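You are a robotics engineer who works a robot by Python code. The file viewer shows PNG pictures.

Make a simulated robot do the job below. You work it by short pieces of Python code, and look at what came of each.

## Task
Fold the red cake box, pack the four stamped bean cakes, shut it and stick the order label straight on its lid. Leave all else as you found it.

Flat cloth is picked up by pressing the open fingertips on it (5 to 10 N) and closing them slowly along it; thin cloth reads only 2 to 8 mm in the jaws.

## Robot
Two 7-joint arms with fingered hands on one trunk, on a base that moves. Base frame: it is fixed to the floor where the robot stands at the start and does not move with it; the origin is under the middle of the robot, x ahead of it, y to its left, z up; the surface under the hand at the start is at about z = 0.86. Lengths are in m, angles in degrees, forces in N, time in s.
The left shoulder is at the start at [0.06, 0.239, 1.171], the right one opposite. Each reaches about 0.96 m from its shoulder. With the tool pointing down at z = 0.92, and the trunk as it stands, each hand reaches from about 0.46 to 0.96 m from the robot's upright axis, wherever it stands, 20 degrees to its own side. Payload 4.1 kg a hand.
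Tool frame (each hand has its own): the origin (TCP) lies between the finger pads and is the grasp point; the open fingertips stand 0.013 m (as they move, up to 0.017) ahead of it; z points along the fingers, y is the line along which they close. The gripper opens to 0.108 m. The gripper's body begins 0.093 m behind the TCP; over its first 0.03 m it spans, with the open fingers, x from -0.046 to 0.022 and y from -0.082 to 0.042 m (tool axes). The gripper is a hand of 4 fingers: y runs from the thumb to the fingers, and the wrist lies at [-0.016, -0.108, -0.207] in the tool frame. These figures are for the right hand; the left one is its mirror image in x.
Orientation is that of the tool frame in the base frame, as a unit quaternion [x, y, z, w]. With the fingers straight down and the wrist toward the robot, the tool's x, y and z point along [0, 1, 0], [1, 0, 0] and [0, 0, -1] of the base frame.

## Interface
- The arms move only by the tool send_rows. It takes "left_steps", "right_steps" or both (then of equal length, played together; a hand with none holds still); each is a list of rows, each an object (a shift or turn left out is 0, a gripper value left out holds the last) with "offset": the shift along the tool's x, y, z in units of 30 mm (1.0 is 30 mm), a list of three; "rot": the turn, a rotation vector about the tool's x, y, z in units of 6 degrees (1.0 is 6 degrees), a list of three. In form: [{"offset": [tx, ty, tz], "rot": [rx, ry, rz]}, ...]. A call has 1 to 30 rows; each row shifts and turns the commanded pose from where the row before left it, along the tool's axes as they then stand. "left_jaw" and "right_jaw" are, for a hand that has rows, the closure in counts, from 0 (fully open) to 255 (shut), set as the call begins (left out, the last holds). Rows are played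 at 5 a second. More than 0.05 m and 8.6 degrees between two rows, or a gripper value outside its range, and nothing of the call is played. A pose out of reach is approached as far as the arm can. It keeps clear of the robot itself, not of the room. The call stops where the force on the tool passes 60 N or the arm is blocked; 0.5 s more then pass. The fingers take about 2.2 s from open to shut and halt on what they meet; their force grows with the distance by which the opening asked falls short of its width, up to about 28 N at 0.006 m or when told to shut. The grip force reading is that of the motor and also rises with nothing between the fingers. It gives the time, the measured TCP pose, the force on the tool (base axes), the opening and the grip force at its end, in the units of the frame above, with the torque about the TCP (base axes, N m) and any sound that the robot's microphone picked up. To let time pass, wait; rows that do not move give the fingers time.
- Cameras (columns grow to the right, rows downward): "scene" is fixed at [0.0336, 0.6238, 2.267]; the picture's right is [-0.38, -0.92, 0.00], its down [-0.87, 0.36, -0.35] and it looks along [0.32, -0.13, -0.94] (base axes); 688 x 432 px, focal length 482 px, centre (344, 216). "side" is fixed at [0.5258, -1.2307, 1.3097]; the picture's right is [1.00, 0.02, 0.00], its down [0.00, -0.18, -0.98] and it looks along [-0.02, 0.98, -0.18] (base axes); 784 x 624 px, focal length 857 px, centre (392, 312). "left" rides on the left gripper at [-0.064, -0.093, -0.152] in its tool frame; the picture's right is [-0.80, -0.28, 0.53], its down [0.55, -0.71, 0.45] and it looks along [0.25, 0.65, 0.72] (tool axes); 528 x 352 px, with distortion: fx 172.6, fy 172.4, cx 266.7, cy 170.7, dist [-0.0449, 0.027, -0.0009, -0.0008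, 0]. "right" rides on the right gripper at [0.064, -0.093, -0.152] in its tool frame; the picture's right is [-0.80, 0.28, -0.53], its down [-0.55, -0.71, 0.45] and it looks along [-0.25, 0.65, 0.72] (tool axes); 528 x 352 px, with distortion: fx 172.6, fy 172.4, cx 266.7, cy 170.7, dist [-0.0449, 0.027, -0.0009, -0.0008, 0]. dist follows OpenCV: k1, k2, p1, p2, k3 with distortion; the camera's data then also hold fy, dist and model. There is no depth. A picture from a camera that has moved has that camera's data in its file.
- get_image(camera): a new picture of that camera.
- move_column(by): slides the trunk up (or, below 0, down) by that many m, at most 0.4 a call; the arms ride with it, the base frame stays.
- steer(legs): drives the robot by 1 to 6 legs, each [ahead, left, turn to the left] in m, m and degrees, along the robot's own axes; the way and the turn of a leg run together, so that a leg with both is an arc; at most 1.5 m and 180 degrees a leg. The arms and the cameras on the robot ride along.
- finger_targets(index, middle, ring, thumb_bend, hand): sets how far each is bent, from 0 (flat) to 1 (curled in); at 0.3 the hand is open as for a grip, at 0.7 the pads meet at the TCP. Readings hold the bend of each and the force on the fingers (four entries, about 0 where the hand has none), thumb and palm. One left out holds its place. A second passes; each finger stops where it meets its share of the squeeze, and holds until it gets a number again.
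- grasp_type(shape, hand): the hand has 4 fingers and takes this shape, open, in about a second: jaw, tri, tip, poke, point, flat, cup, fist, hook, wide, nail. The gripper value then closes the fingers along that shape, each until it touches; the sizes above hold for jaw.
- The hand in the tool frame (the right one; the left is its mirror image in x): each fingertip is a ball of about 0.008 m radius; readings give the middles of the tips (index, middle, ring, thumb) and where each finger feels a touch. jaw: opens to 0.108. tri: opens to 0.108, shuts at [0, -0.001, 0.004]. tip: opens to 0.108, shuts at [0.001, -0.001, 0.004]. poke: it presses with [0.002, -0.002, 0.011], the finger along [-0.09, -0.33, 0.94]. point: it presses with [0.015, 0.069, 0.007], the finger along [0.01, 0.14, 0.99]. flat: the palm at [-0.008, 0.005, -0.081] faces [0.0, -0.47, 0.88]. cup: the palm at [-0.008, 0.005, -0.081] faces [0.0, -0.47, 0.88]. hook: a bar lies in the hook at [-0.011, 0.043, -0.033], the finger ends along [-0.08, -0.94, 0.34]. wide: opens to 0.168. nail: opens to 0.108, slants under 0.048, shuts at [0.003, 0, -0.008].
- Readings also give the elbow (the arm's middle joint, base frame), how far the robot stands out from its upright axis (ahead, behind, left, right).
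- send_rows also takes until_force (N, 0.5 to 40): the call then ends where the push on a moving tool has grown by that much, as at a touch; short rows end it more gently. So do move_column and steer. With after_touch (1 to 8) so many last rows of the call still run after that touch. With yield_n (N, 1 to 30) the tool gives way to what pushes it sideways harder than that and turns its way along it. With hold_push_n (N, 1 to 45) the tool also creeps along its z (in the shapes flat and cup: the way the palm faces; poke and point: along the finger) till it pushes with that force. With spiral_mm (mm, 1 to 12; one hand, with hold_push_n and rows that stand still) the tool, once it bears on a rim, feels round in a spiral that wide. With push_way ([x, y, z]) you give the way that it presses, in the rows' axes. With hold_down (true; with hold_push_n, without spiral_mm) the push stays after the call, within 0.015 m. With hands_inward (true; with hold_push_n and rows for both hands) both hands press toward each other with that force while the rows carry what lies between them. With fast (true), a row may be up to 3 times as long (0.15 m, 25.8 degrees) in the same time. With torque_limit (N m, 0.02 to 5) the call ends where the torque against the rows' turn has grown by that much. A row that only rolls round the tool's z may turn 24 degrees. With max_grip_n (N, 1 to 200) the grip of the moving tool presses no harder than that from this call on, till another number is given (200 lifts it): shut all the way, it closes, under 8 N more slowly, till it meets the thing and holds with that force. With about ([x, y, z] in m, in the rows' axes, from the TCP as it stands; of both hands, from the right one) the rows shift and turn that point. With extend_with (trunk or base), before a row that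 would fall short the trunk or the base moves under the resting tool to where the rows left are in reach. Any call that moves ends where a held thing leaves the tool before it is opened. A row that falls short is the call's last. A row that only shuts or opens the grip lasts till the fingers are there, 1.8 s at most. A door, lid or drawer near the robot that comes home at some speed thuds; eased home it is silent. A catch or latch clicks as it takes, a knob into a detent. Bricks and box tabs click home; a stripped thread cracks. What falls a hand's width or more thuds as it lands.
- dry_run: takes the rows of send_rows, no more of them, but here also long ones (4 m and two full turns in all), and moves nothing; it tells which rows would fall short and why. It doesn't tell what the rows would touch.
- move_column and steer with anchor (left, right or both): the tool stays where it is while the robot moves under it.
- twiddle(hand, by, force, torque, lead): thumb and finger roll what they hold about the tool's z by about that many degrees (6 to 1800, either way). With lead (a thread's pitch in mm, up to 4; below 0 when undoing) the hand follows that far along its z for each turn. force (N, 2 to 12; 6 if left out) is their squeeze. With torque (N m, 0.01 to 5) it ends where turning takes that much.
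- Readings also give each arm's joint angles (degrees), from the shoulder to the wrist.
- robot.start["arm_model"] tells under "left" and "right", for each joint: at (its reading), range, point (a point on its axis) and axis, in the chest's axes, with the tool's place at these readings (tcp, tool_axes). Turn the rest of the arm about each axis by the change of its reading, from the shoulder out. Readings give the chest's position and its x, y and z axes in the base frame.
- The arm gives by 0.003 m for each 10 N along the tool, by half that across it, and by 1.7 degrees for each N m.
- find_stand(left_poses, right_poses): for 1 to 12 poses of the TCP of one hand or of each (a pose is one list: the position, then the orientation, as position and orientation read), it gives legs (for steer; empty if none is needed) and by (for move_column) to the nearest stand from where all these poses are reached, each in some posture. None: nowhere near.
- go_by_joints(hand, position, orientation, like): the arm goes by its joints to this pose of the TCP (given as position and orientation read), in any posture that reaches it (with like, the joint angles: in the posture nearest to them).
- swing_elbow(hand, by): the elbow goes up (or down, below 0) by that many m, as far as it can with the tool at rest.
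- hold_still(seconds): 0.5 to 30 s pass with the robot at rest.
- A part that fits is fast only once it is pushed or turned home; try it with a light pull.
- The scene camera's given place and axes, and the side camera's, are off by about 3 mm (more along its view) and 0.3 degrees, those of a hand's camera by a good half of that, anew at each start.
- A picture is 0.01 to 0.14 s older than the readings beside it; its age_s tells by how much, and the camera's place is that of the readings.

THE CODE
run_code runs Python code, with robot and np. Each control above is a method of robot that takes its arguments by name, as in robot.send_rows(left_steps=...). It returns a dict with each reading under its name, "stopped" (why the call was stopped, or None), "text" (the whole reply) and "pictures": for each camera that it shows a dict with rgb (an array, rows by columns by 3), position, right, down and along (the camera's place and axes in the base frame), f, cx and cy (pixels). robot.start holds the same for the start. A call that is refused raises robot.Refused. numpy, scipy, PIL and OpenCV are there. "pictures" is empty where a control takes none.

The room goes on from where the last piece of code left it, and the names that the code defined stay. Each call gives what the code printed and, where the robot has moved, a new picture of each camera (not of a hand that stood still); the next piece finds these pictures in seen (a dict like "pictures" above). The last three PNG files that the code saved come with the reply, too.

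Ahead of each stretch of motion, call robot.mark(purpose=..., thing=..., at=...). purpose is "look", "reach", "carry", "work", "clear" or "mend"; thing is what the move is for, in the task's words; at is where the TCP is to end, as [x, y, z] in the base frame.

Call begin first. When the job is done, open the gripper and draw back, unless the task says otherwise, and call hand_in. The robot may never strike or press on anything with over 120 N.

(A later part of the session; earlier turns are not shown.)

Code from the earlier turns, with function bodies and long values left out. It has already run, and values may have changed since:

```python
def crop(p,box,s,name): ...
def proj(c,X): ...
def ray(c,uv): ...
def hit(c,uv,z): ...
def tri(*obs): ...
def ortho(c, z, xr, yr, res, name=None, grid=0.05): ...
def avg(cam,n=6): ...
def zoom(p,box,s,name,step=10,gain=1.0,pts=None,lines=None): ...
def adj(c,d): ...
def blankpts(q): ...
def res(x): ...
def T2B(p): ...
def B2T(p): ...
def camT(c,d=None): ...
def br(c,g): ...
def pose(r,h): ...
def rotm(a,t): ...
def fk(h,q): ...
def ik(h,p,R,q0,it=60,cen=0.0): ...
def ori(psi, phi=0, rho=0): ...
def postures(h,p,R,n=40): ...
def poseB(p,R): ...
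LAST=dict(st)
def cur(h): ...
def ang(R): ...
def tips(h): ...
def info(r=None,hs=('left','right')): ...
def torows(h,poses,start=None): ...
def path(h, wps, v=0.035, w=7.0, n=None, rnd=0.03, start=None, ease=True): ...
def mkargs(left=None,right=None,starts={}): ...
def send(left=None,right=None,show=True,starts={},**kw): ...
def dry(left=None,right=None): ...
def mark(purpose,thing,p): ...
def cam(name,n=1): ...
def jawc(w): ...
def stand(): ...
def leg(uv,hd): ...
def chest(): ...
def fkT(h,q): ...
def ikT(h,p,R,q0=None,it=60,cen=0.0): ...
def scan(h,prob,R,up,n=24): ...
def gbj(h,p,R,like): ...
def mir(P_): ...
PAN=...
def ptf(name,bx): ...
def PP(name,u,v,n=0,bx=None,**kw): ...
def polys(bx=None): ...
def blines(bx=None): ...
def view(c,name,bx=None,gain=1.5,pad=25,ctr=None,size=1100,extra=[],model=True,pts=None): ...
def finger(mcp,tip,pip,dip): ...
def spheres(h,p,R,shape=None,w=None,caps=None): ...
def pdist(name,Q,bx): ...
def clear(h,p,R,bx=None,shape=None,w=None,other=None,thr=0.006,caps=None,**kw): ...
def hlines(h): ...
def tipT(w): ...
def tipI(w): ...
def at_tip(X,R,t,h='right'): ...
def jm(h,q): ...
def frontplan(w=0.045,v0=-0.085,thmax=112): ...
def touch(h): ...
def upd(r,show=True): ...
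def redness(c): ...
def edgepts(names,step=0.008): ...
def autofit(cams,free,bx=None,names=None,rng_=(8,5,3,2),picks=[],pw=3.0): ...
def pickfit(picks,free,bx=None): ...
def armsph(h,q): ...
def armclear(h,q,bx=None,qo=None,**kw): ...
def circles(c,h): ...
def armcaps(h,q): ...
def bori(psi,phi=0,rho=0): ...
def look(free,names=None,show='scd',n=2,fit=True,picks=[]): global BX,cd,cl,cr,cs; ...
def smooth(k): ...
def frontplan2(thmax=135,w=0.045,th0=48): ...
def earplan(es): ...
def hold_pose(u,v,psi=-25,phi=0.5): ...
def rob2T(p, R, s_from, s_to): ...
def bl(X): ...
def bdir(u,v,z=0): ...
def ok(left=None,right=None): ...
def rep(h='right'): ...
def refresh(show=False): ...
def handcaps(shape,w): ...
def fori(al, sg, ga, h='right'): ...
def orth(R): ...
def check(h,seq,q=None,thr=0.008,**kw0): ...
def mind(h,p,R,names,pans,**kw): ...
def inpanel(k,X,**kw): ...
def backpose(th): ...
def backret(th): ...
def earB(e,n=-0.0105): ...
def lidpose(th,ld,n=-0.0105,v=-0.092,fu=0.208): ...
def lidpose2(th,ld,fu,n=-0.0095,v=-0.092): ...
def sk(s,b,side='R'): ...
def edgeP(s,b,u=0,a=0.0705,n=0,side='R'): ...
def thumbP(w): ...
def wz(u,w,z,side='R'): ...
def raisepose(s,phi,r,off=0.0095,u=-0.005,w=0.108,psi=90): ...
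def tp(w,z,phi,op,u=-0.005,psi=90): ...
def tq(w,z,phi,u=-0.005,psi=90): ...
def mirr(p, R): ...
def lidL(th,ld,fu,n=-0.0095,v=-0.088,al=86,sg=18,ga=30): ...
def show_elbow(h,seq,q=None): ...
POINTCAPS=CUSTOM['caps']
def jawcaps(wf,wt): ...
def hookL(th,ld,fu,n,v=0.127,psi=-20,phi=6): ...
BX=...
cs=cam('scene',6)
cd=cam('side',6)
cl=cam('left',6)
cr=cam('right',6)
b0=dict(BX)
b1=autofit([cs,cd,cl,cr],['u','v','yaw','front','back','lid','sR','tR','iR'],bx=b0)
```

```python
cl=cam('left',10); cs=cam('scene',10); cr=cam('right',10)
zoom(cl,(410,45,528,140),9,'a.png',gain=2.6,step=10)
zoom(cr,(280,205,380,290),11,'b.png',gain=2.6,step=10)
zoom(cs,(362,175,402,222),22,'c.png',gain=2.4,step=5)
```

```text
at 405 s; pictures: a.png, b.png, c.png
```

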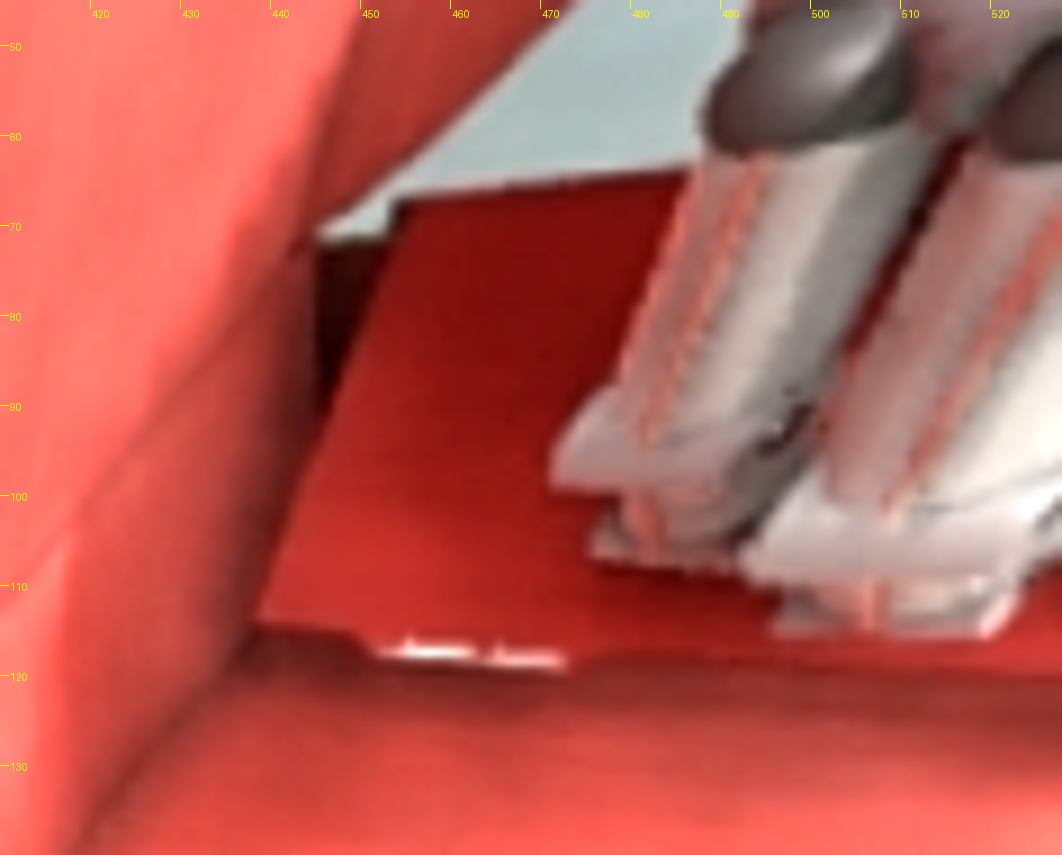

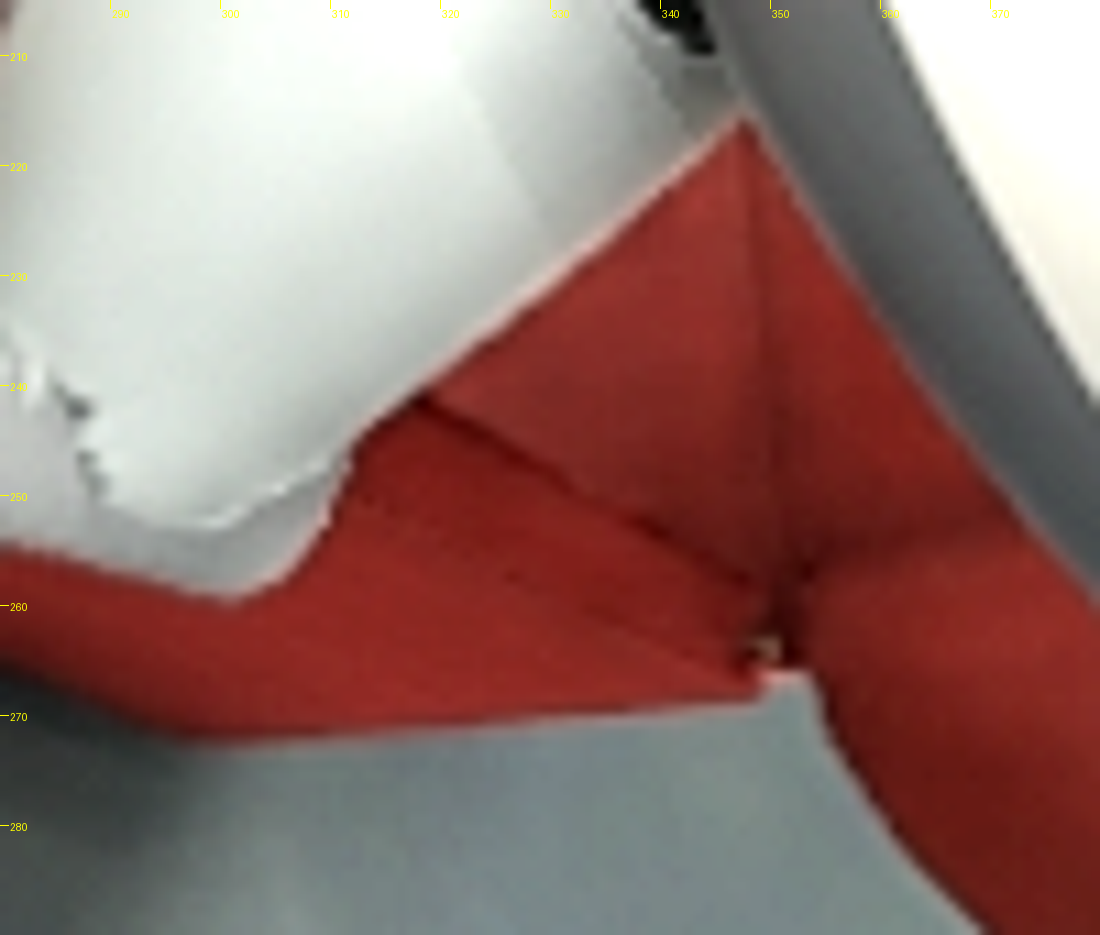

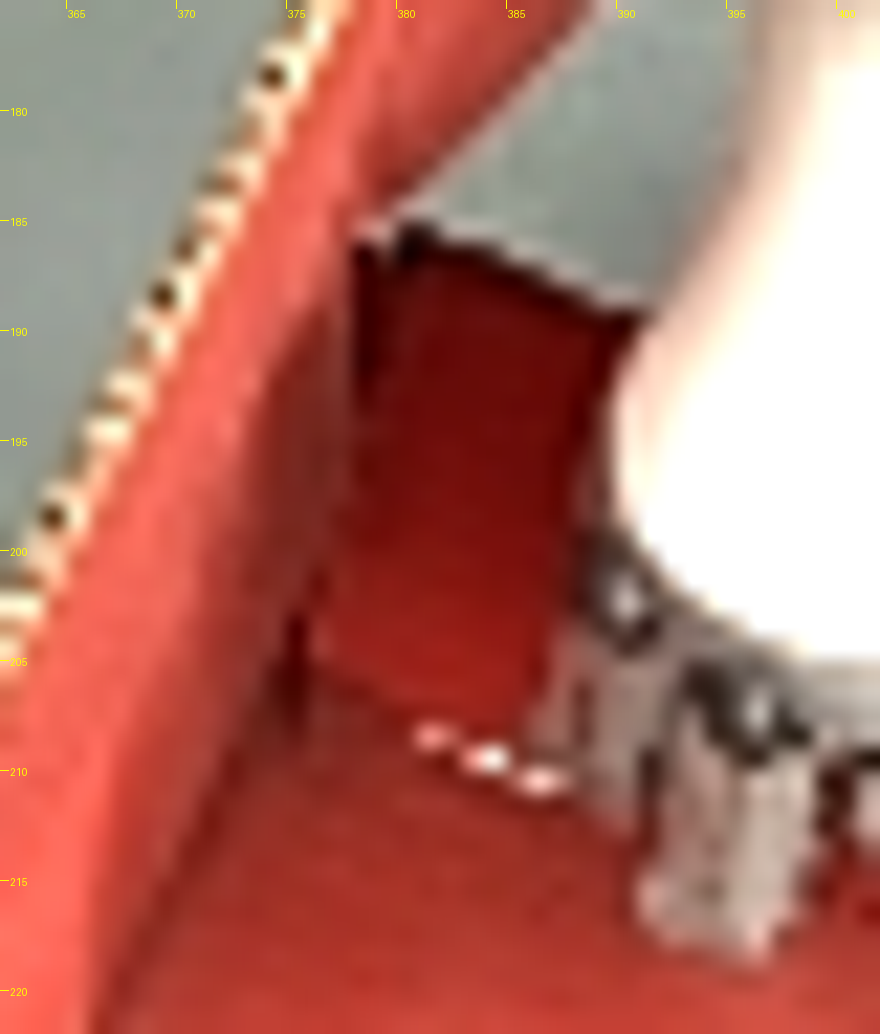

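```python
print(POINTCAPS)
BX.update(u=0.0085,v=-0.2955,yaw=19.8,front=80,back=81,lid=13,sR=90,tR=48,iR=97,eFR=88,eBR=88)
BX0=dict(BX)
def turned(yaw,du=0,dv=0):
    b=dict(BX0); c=np.array([b['u'],b['v']]); r0=rotm([0,0,1],np.radians(b['yaw']))[:2,:2]; r1=rotm([0,0,1],np.radians(yaw))[:2,:2]
    piv=c+r0@np.array([0,-0.10]); c1=piv-r1@np.array([0,-0.10])+[du,dv]; b.update(u=c1[0],v=c1[1],yaw=yaw); return b
for yaw,du,dv in [(19.8,0,0),(8,0,0),(0,0,0),(0,-0.02,0)]:
    BX=turned(yaw,du,dv); print('yaw',yaw,round(BX['u'],3),round(BX['v'],3))
    q=LAST['left_joint angles']
    for v,rho in [(0.2,-30),(0.17,-55),(0.095,-55),(0.07,-45)]:
        q,e,pts=ikT('left',PP('base',0,v,0.045),bori(0,0,rho),q,it=60); print('  ',v,rho,q.round(0),jm('left',q),'e %.4f'%e,'elb',pts[3].round(2))
    p,R=cur('right'); Rz=rotm([0,0,1],np.radians(yaw-BX0['yaw'])); c0=np.array([BX0['u'],BX0['v'],0]); c1=np.array([BX['u'],BX['v'],0])
    q,e,pts=ikT('right',c1+Rz@(p-c0),Rz@R); print('   R',q.round(0),e,pts[3].round(2))
BX=dict(BX0)
```

```text
[((0.013, 0.03, -0.088), (0.012, 0.067, -0.053), 0.01), ((0.012, 0.067, -0.053), (0.012, 0.088, -0.033), 0.009), ((0.012, 0.088, -0.033), array([ 0.0117,  0.1003, -0.0216]), 0.008), ((-0.012, 0.034, -0.086), (-0.011, 0.036, -0.031), 0.01), ((-0.011, 0.036, -0.031), (-0.01, 0.004, -0.033), 0.009), ((-0.01, 0.004, -0.033), (-0.01, -0.004, -0.051), 0.008), ((-0.035, 0.03, -0.088), (-0.031, 0.029, -0.034), 0.01), ((-0.031, 0.029, -0.034), (-0.029, -0.002, -0.039), 0.009), ((-0.029, -0.002, -0.039), (-0.027, -0.008, -0.06), 0.008), ((-0.005, -0.028, -0.1), (0.004, -0.012, -0.052), 0.014), ((0.004, -0.012, -0.052), (0.008, 0.012, -0.027), 0.01), ((0.008, 0.012, -0.027), (0.0098, 0.033, -0.0266), 0.008), ((0.01, -0.052, -0.122), (0.01, 0.028, -0.09), 0.016),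 ((-0.013, -0.052, -0.122), (-0.013, 0.028, -0.09), 0.016), ((-0.036, -0.052, -0.122), (-0.036, 0.028, -0.09), 0.016), ((-0.016, -0.108, -0.207), (-0.016, -0.066, -0.151), 0.038), ((-0.016, -0.108, -0.207), (-0.016, -0.115, -0.216), 0.047), ((0.064, -0.093, -0.152), (0.03, -0.1, -0.17), 0.022)]
yaw 19.8 0.008 -0.296
   0.2 -30 [  4.  23. -20. 131.  17. -78.  56.] j4:13 e 0.0000 elb [-0.49  0.03  0.91]
   0.17 -55 [ -3.  19. -13. 127.  34. -56.  53.] j4:17 e 0.0000 elb [-0.53  0.    0.9 ]
   0.095 -55 [  1.  10. -20. 123.  22. -58.  56.] j4:21 e 0.0000 elb [-0.5  -0.05  0.88]
   0.07 -45 [  5.   7. -25. 123.  11. -68.  58.] j4:21 e 0.0000 elb [-0.47 -0.07  0.89]
   R [  80.   52. -111.   86.  -27.   36.   86.] 5.234417850849678e-07 [-0.08 -0.73  1.27]
yaw 8 0.028 -0.291
   0.2 -30 [ 13.  26. -16. 119.  34. -74.  43.] j4:25 e 0.0000 elb [-0.43  0.06  0.93]
   0.17 -55 [  9.  22.  -8. 114.  54. -61.  39.] j4:30 e 0.0000 elb [-0.46  0.03  0.91]
   0.095 -55 [ 10.  14. -15. 115.  43. -60.  44.] j4:29 e 0.0000 elb [-0.44 -0.01  0.9 ]
   0.07 -45 [ 13.  12. -21. 116.  30. -67.  48.] j4:28 e 0.0000 elb [-0.42 -0.03  0.9 ]
   R [  81.   54. -113.   91.  -27.   25.   95.] 5.210416774465153e-07 [-0.08 -0.74  1.28]
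yaw 0 0.042 -0.29
   0.2 -30 [ 21.  27. -15. 109.  45. -72.  34.] j4:35 e 0.0000 elb [-0.38  0.07  0.96]
   0.17 -55 [ 17.  23.  -7. 103.  65. -64.  29.] j4:41 e 0.0000 elb [-0.4   0.05  0.94]
   0.095 -55 [ 17.  17. -14. 106.  55. -62.  35.] j4:38 e 0.0000 elb [-0.4   0.01  0.92]
   0.07 -45 [ 19.  16. -20. 109.  42. -66.  41.] j4:35 e 0.0000 elb [-0.38 -0.    0.92]
   R [  83.   55. -116.   94.  -27.   18.  102.] 1.4163437530117288e-07 [-0.08 -0.74  1.29]
yaw 0 0.022 -0.29
   0.2 -30 [ 18.  28. -15. 113.  44. -73.  35.] j4:31 e 0.0000 elb [-0.4   0.07  0.95]
   0.17 -55 [ 14.  24.  -7. 107.  65. -64.  29.] j4:37 e 0.0000 elb [-0.42  0.05  0.93]
   0.095 -55 [ 14.  17. -14. 110.  54. -62.  36.] j4:34 e 0.0000 elb [-0.41  0.01  0.92]
   0.07 -45 [ 16.  16. -20. 113.  41. -67.  41.] j4:31 e 0.0000 elb [-0.4  -0.    0.92]
   R [  84.   55. -117.   98.  -29.   14.  103.] 3.721300902479763e-07 [-0.09 -0.74  1.3 ]
at 405 s; pictures: none, as the robot has not moved
```

```python
BX=dict(BX0); B1=turned(3.0)
p,R=cur('right'); c0=np.array([BX0['u'],BX0['v'],0]); PR=[]
ts=np.cumsum([0.4,0.8,1,1,1,1,1,1,0.8,0.4]); ts/=ts[-1]
for t in ts:
    b=turned(BX0['yaw']+t*(3.0-BX0['yaw'])); Rz=rotm([0,0,1],np.radians(b['yaw']-BX0['yaw']))
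    PR.append((np.array([b['u'],b['v'],0])+Rz@(p-c0)+[0,0,0.0010],Rz@R))
BX=dict(B1); tgL=(PP('base',0,0.225,0.085),bori(0,0,-48)); BX=dict(BX0)
PL=path('left',[tgL],n=10)
for t,pr in list(zip(ts,PL))[::3]:
    print(clear('left',*pr,bx=turned(BX0['yaw']+t*(3.0-BX0['yaw'])),thr=0.03))
if ok(left=PL,right=PR):
    mark('reach','left ears of the cake box',tgL[0])
    r=send(left=PL,right=PR,left_jaw=0)
    r=upd(robot.finger_targets(hand='left',index=0.06,middle=0.06,ring=0.06,thumb_bend=0.06),False)
    print(LAST['left_fingertips'],LAST['left_bend'])
    BX=dict(B1); rep()
    look(['u','v','yaw'],names=['base','sL','iL','sR'],n=3)
    view(cs,'s.png'); view(cd,'d.png'); view(cl,'l.png')
```

```text
| other i3-palm 270
| other i3-palm 259
| other i3-r1 251
| other i3-r1 244
t 408.2 stopped: None
  > left joints allow a turn about the tool's z of: [190.0, -140.0]
  > right joints allow a turn about the tool's z of: [160.0, -360.0]
l p [ 0.0262 -0.0647  0.9481] ang [  3.1  -0.1 -48. ] F [ 0.1 -0.   0. ] w 0.1032 ff [0.0, 0.0, 0.0, 0.1, 0.1, 0.1] q [ 16  26  -2 112  60 -72  34] elb [-0.41  0.07  0.94]
r p [ 0.0321 -0.3751  0.9049] ang [89.9  2.9 -0.1] F [0.3 0.1 1.2] w 0.0297 ff [6.1, 0.1, 2.8, 0.0, 9.2, 0.1] q [  83   55 -115   94  -27   20   99] elb [-0.08 -0.74  1.29]
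[[-0.0109, 0.0841, -0.0092], [0.0108, 0.1011, -0.0102], [0.0335, 0.0983, -0.0175], [0.0092, -0.0761, -0.0036]] [0.14, 0.09, 0.06, 0.17]
r tips [[-0.0186, -0.0814, 0.0393], [-0.0075, -0.1266, 0.0371]] touch [[-0.0187, -0.0878, 0.0361], None, [0.018, -0.0881, 0.0397], [-0.0076, -0.1204, 0.0373]]
{'u': 0.0356, 'v': -0.2896, 'yaw': 3.6} n 281 med 0.56
s.png box (277, 128, 454, 339) scale 5.0
d.png box (252, 210, 449, 438) scale 5.0
l.png box (191, 0, 528, 342) scale 3.0
at 409 s; pictures: scene, right, left, side, s.png, d.png, l.png
```

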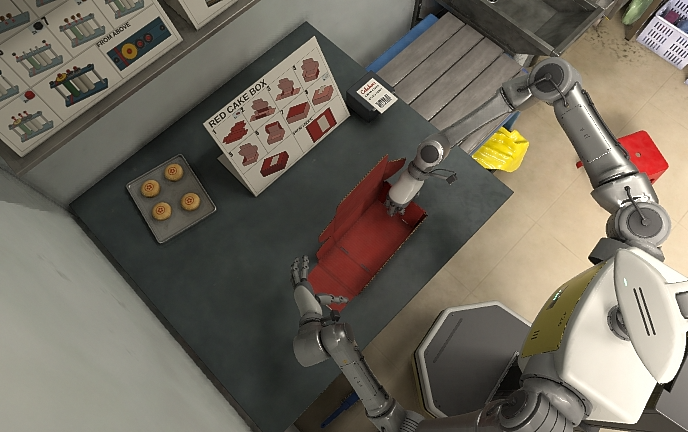

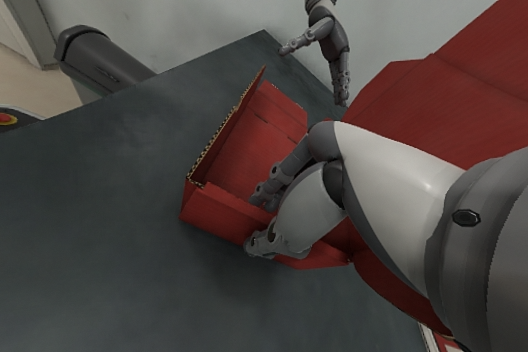

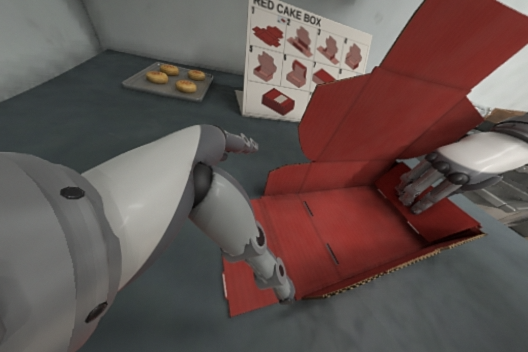

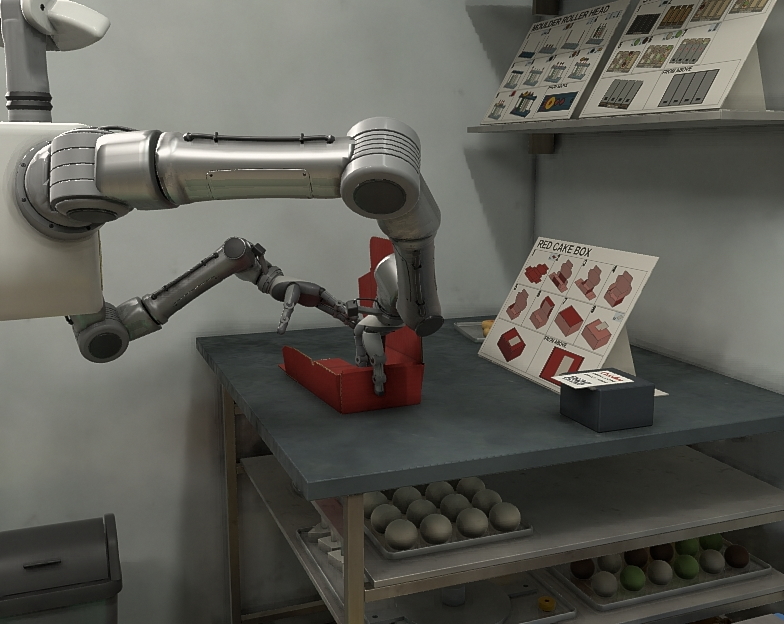

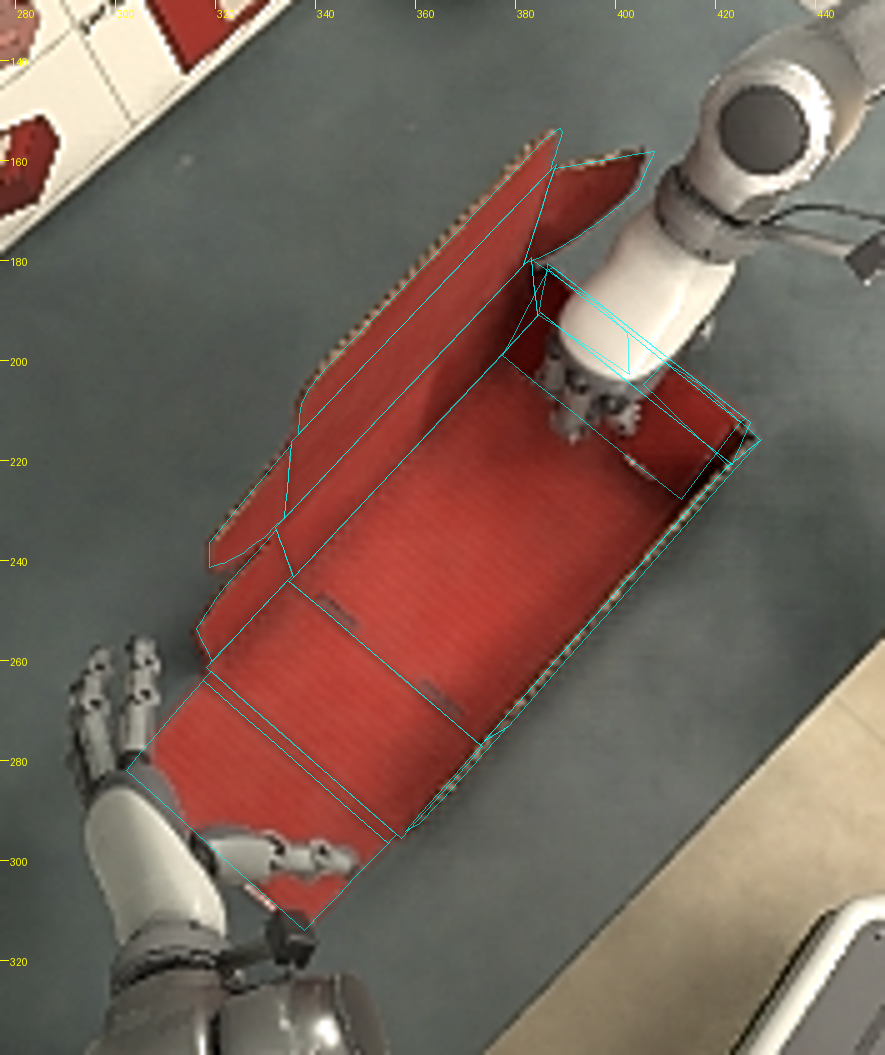

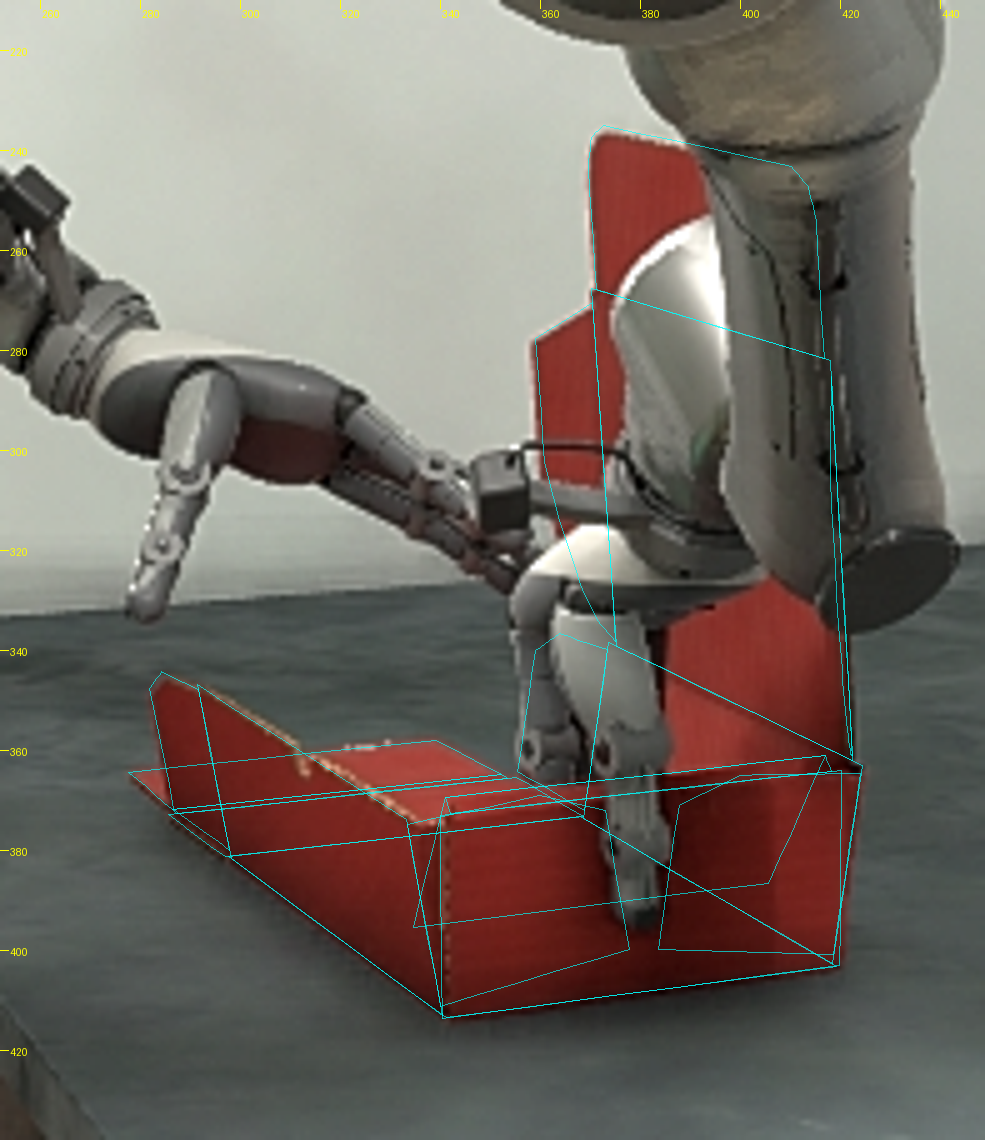

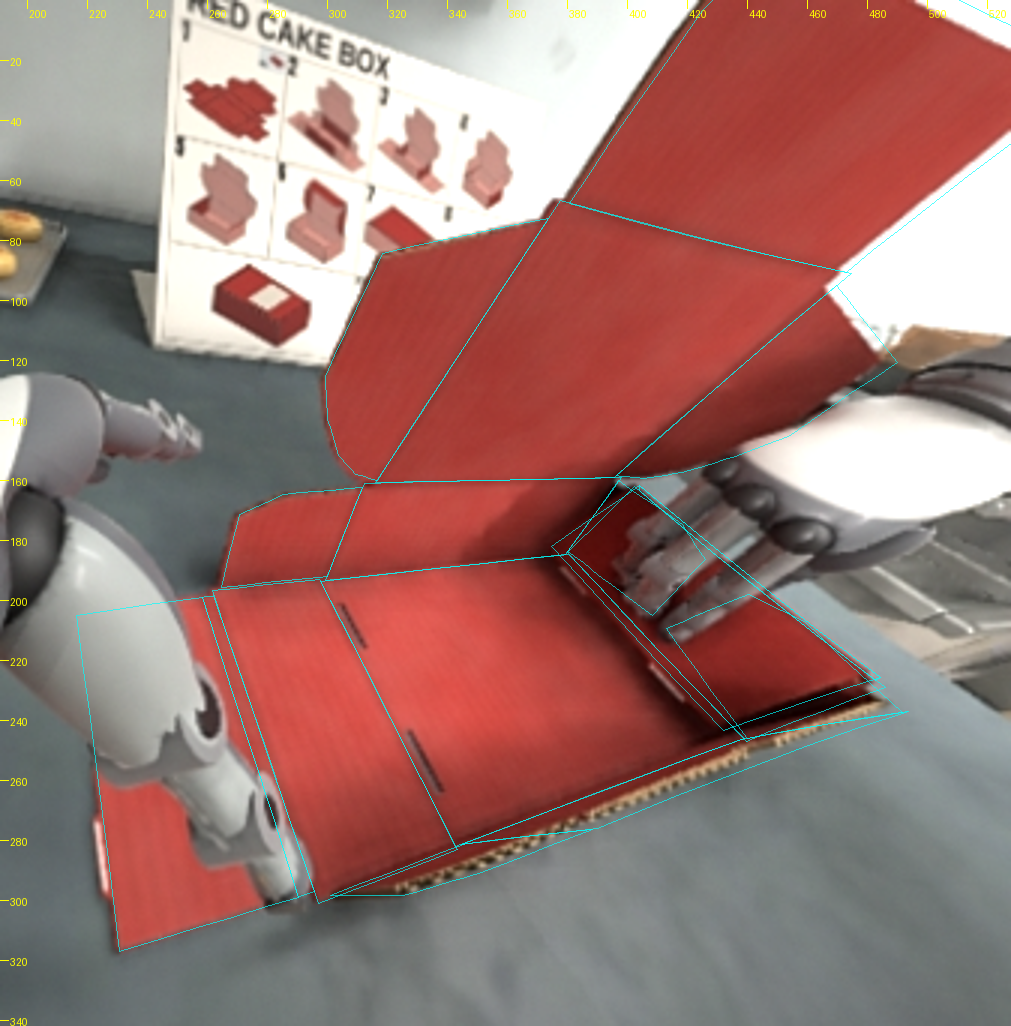

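```python
refresh(True); print(LAST['left_fingertips'],LAST['left_bend']); print(LAST['right_fingertips'],LAST['right_bend'])
cs,cd,cl,cr=cam('scene',4),cam('side',4),cam('left',4),cam('right',4)
for cams in ([cs,cd],[cl],[cs,cd,cl,cr]):
    b=autofit(cams,['u','v','yaw','front','back','lid','tR','iR'])
print(bl(tips('left')).round(4))
```

```text
t 410.0 stopped: None
l p [ 0.0261 -0.0648  0.9482] ang [  3.1  -0.1 -48. ] F [-0.2  0.2  0.2] w 0.1559 ff [0.0, 0.0, 0.0, 0.0, 0.0, 0.0] q [ 16  26  -2 112  60 -72  34] elb [-0.41  0.07  0.94]
r p [ 0.0322 -0.3752  0.9049] ang [89.9  2.9 -0.1] F [ 0.2  0.5 -1.1] w 0.0297 ff [6.0, 0.0, 2.7, 0.0, 9.4, 0.1] q [  83   55 -115   94  -27   20   99] elb [-0.08 -0.74  1.29]
[[-0.0111, 0.0917, -0.0136], [0.0114, 0.1065, -0.0128], [0.0335, 0.0983, -0.0175], [0.0098, -0.0763, -0.0055]] [0.1, 0.06, 0.06, 0.15]
[[0.0093, 0.0029, 0.0041], [-0.0084, 0.007, 0.0028], [-0.028, 0.0027, 0.0005], [-0.0042, -0.0416, 0.0041]] [0.7, 0.7, 0.71, 0.49]
{'u': 0.0361, 'v': -0.29, 'yaw': 4.0, 'front': 80.2, 'back': 81.2, 'lid': 12.8, 'tR': 31.9, 'iR': 167.8} n 509 med 0.52
{'u': 0.0308, 'v': -0.2908, 'yaw': 4.1, 'front': 89.0, 'back': 74.1, 'lid': 20.0, 'tR': 67.1, 'iR': -2194.0} n 136 med 0.31
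{'u': 0.0349, 'v': -0.2894, 'yaw': 3.6, 'front': 83.7, 'back': 79.1, 'lid': 15.2, 'tR': 58.5, 'iR': 88.0} n 749 med 0.62
[[ 0.0963  0.2267  0.1038]
 [ 0.1112  0.241   0.0866]
 [ 0.1032  0.2594  0.0733]
 [-0.0716  0.2363  0.0831]]
at 410 s; pictures: scene, left, side
```

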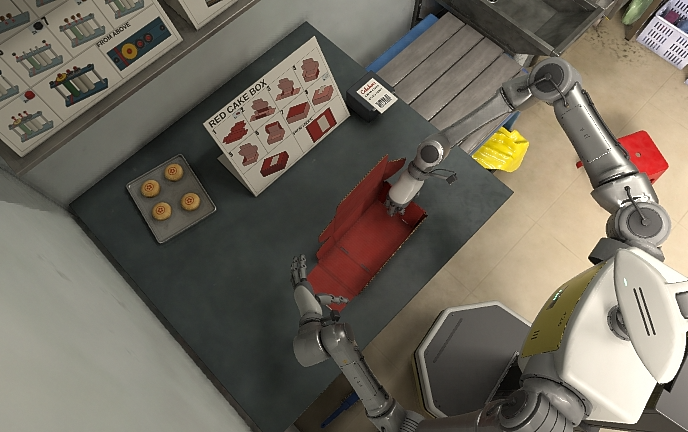

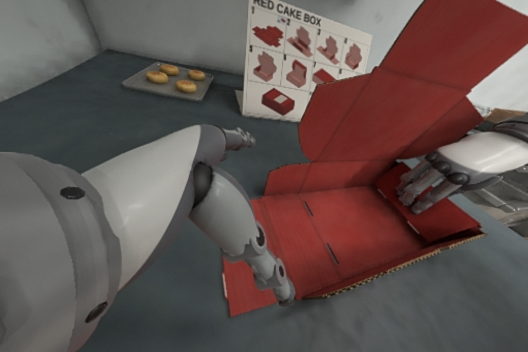

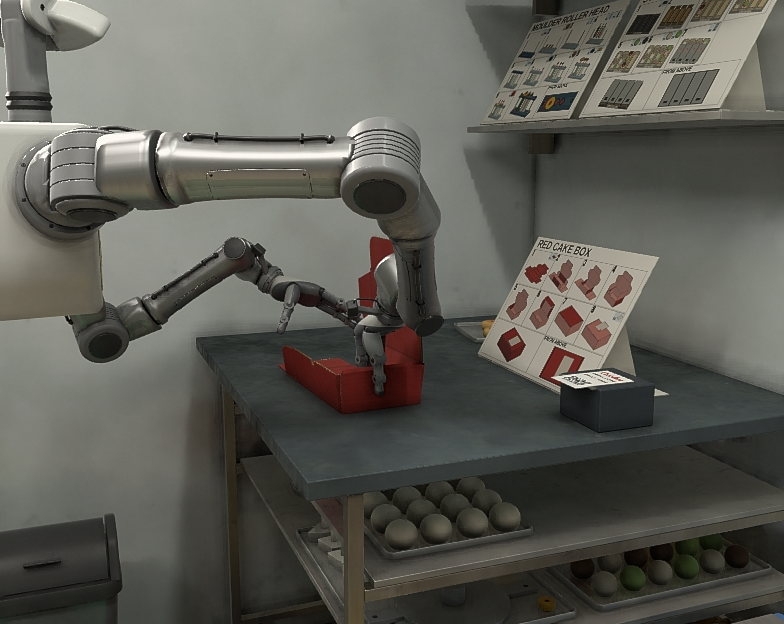

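```python
BX.update(u=0.0352,v=-0.2897,yaw=3.8,front=81,back=80.5,lid=13.5,sR=90,tR=55,iR=91)
r=upd(robot.grasp_type(shape='wide',hand='left')); print(LAST['left_fingertips'],LAST['left_bend'],LAST['left_width'])
cs,cd,cl,cr=cam('scene',3),cam('side',3),cam('left',3),cam('right',3)
zoom(cd,(240,240,400,400),6,'d.png',gain=1.5,pts=tips('left')); zoom(cs,(270,230,370,330),10,'s.png',gain=1.3,pts=tips('left'))
```

```text
t 410.9 stopped: None
l p [ 0.0262 -0.0647  0.9482] ang [  3.1  -0.1 -48. ] F [ 0.7  0.1 -0.4] w 0.1657 ff [0.0, 0.0, 0.0, 0.0, 0.1, 0.1] q [ 16  26  -2 112  60 -72  34] elb [-0.41  0.07  0.94]
r p [ 0.0322 -0.3752  0.9049] ang [89.9  2.9 -0.1] F [-0.7 -0.9  0.1] w 0.0297 ff [6.0, 0.0, 2.7, 0.0, 9.3, 0.1] q [  83   55 -115   94  -27   20   99] elb [-0.08 -0.74  1.29]
[[-0.0085, 0.0907, -0.0199], [0.0106, 0.092, -0.0174], [0.0276, 0.0951, -0.023], [0.0103, -0.0898, -0.016]] [0.12, 0.13, 0.09, 0.0] 0.1657
at 411 s; pictures: scene, left, side, d.png, s.png
```

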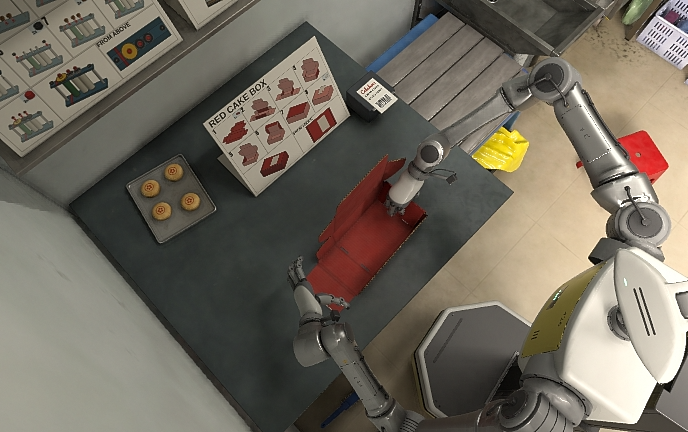

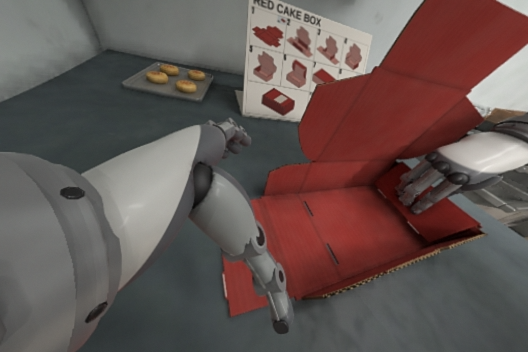

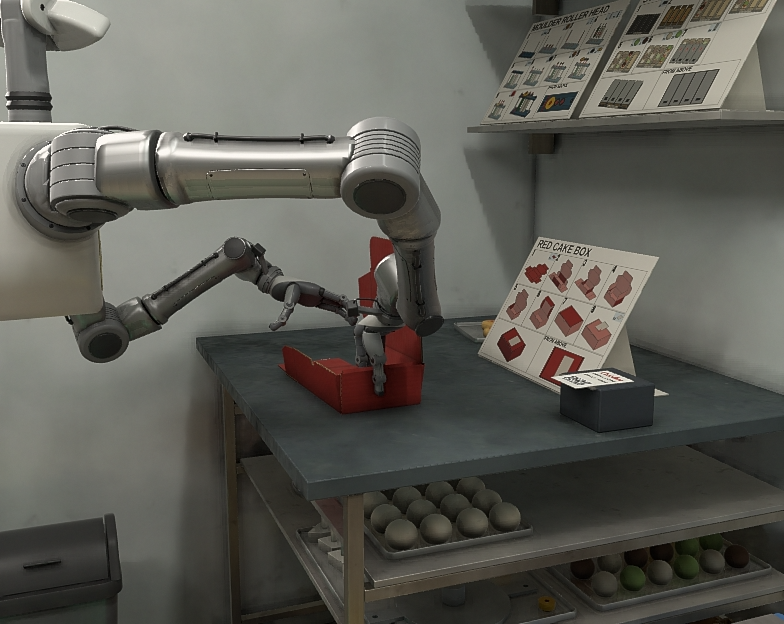

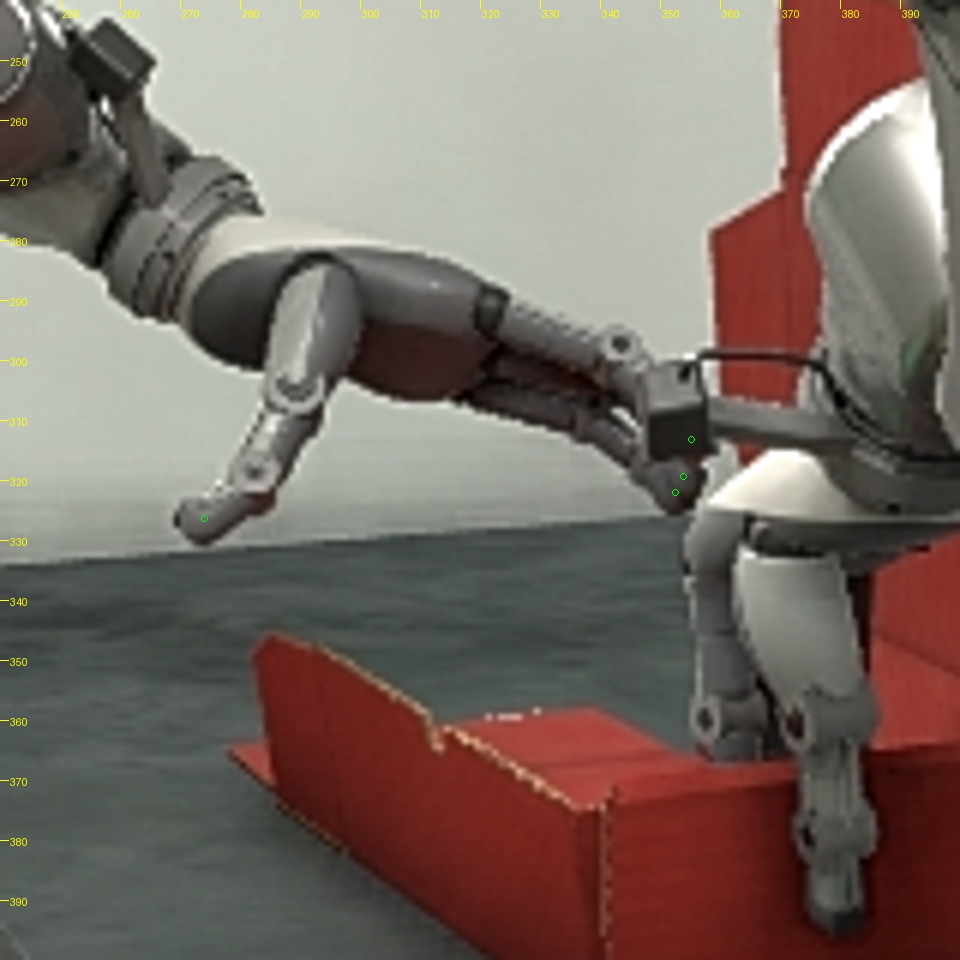

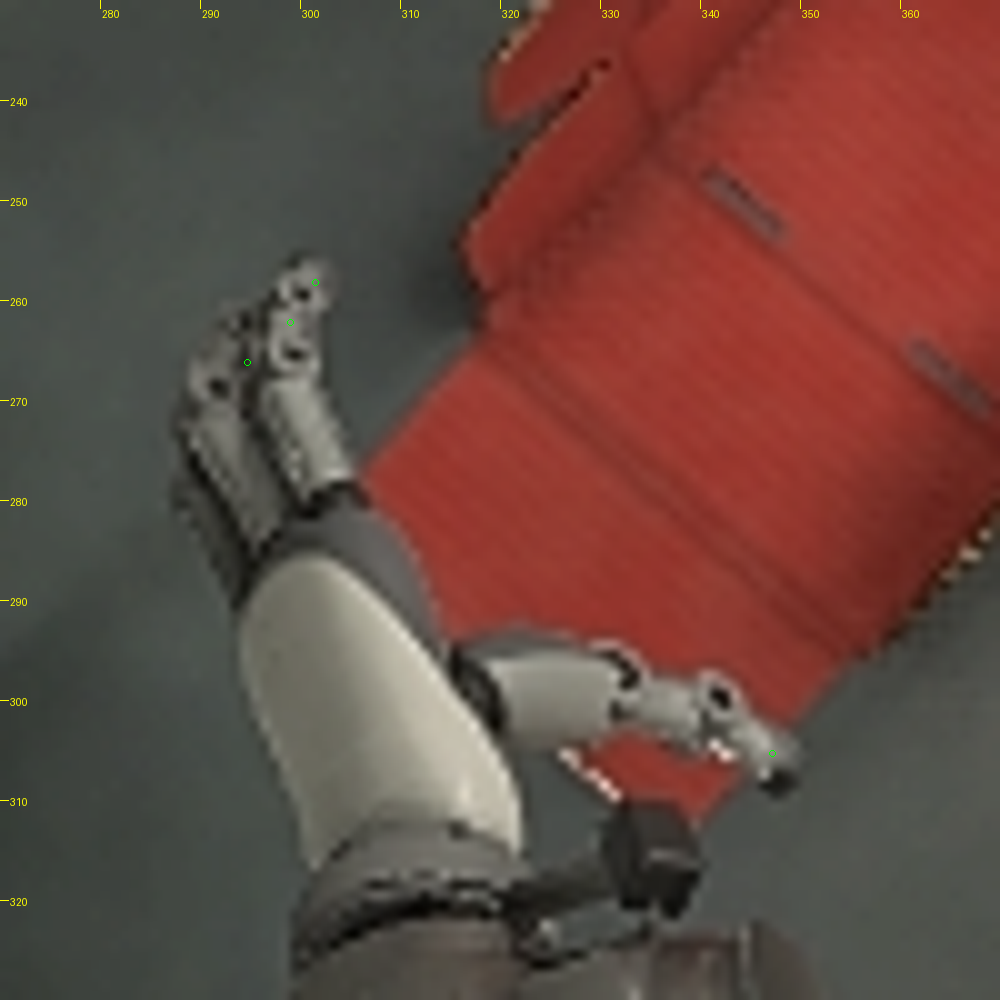

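```python
def wc(w): return int(round(255*(1-w/0.168)))
def BP(u,v,z): return PP('base',u,v,z)
def lp(X,t,psi,rho=-52,phi=0): 
    R=bori(psi,phi,rho); return (BP(*X)-R@np.array(t),R)
M_=(0.0106,0.078,-0.008)
K1=lp((0.105,0.208,0.046),M_,-10)
PL=path('left',[K1],n=6)
if ok(left=PL):
    mark('reach','left ears of the cake box',K1[0])
    r=send(left=PL,left_jaw=wc(0.14),max_grip_n=20)
    print(LAST['left_fingertips'],LAST['left_bend']); print(bl(tips('left')).round(4))
    cs,cd,cl,cr=cam('scene',2),cam('side',2),cam('left',2),cam('right',2)
    view(cl,'l.png',pts=tips('left')); zoom(cs,(270,220,380,330),9,'s.png',gain=1.3,pts=tips('left'),lines=blines())
```

```text
t 412.6 stopped: None
  > left joints allow a turn about the tool's z of: [90.0, -170.0]
l p [ 0.045  -0.0808  0.9094] ang [ -6.2   0.  -52.3] F [0.4 0.2 0.1] w 0.1409 ff [0.0, 0.0, 0.0, 0.1, 0.1, 0.0] q [ 20  26  -3  98  72 -71  20] elb [-0.38  0.06  0.95]
r p [ 0.0321 -0.3751  0.905 ] ang [89.9  2.9 -0.1] F [ 0.3 -0.6 -0.2] w 0.0295 ff [6.0, 0.1, 2.6, 0.1, 9.1, 0.1] q [  83   55 -115   94  -27   20   99] elb [-0.08 -0.74  1.29]
[[-0.0086, 0.0774, -0.0073], [0.0101, 0.078, -0.0058], [0.0281, 0.0775, -0.0103], [0.0093, -0.0766, -0.0055]] [0.22, 0.22, 0.2, 0.01]
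[[ 0.0999  0.1948  0.0591]
 [ 0.1023  0.2048  0.0434]
 [ 0.1043  0.2193  0.0319]
 [-0.0501  0.231   0.0438]]
l.png box (173, 0, 528, 352) scale 3.0
at 413 s; pictures: scene, left, side, l.png, s.png
```

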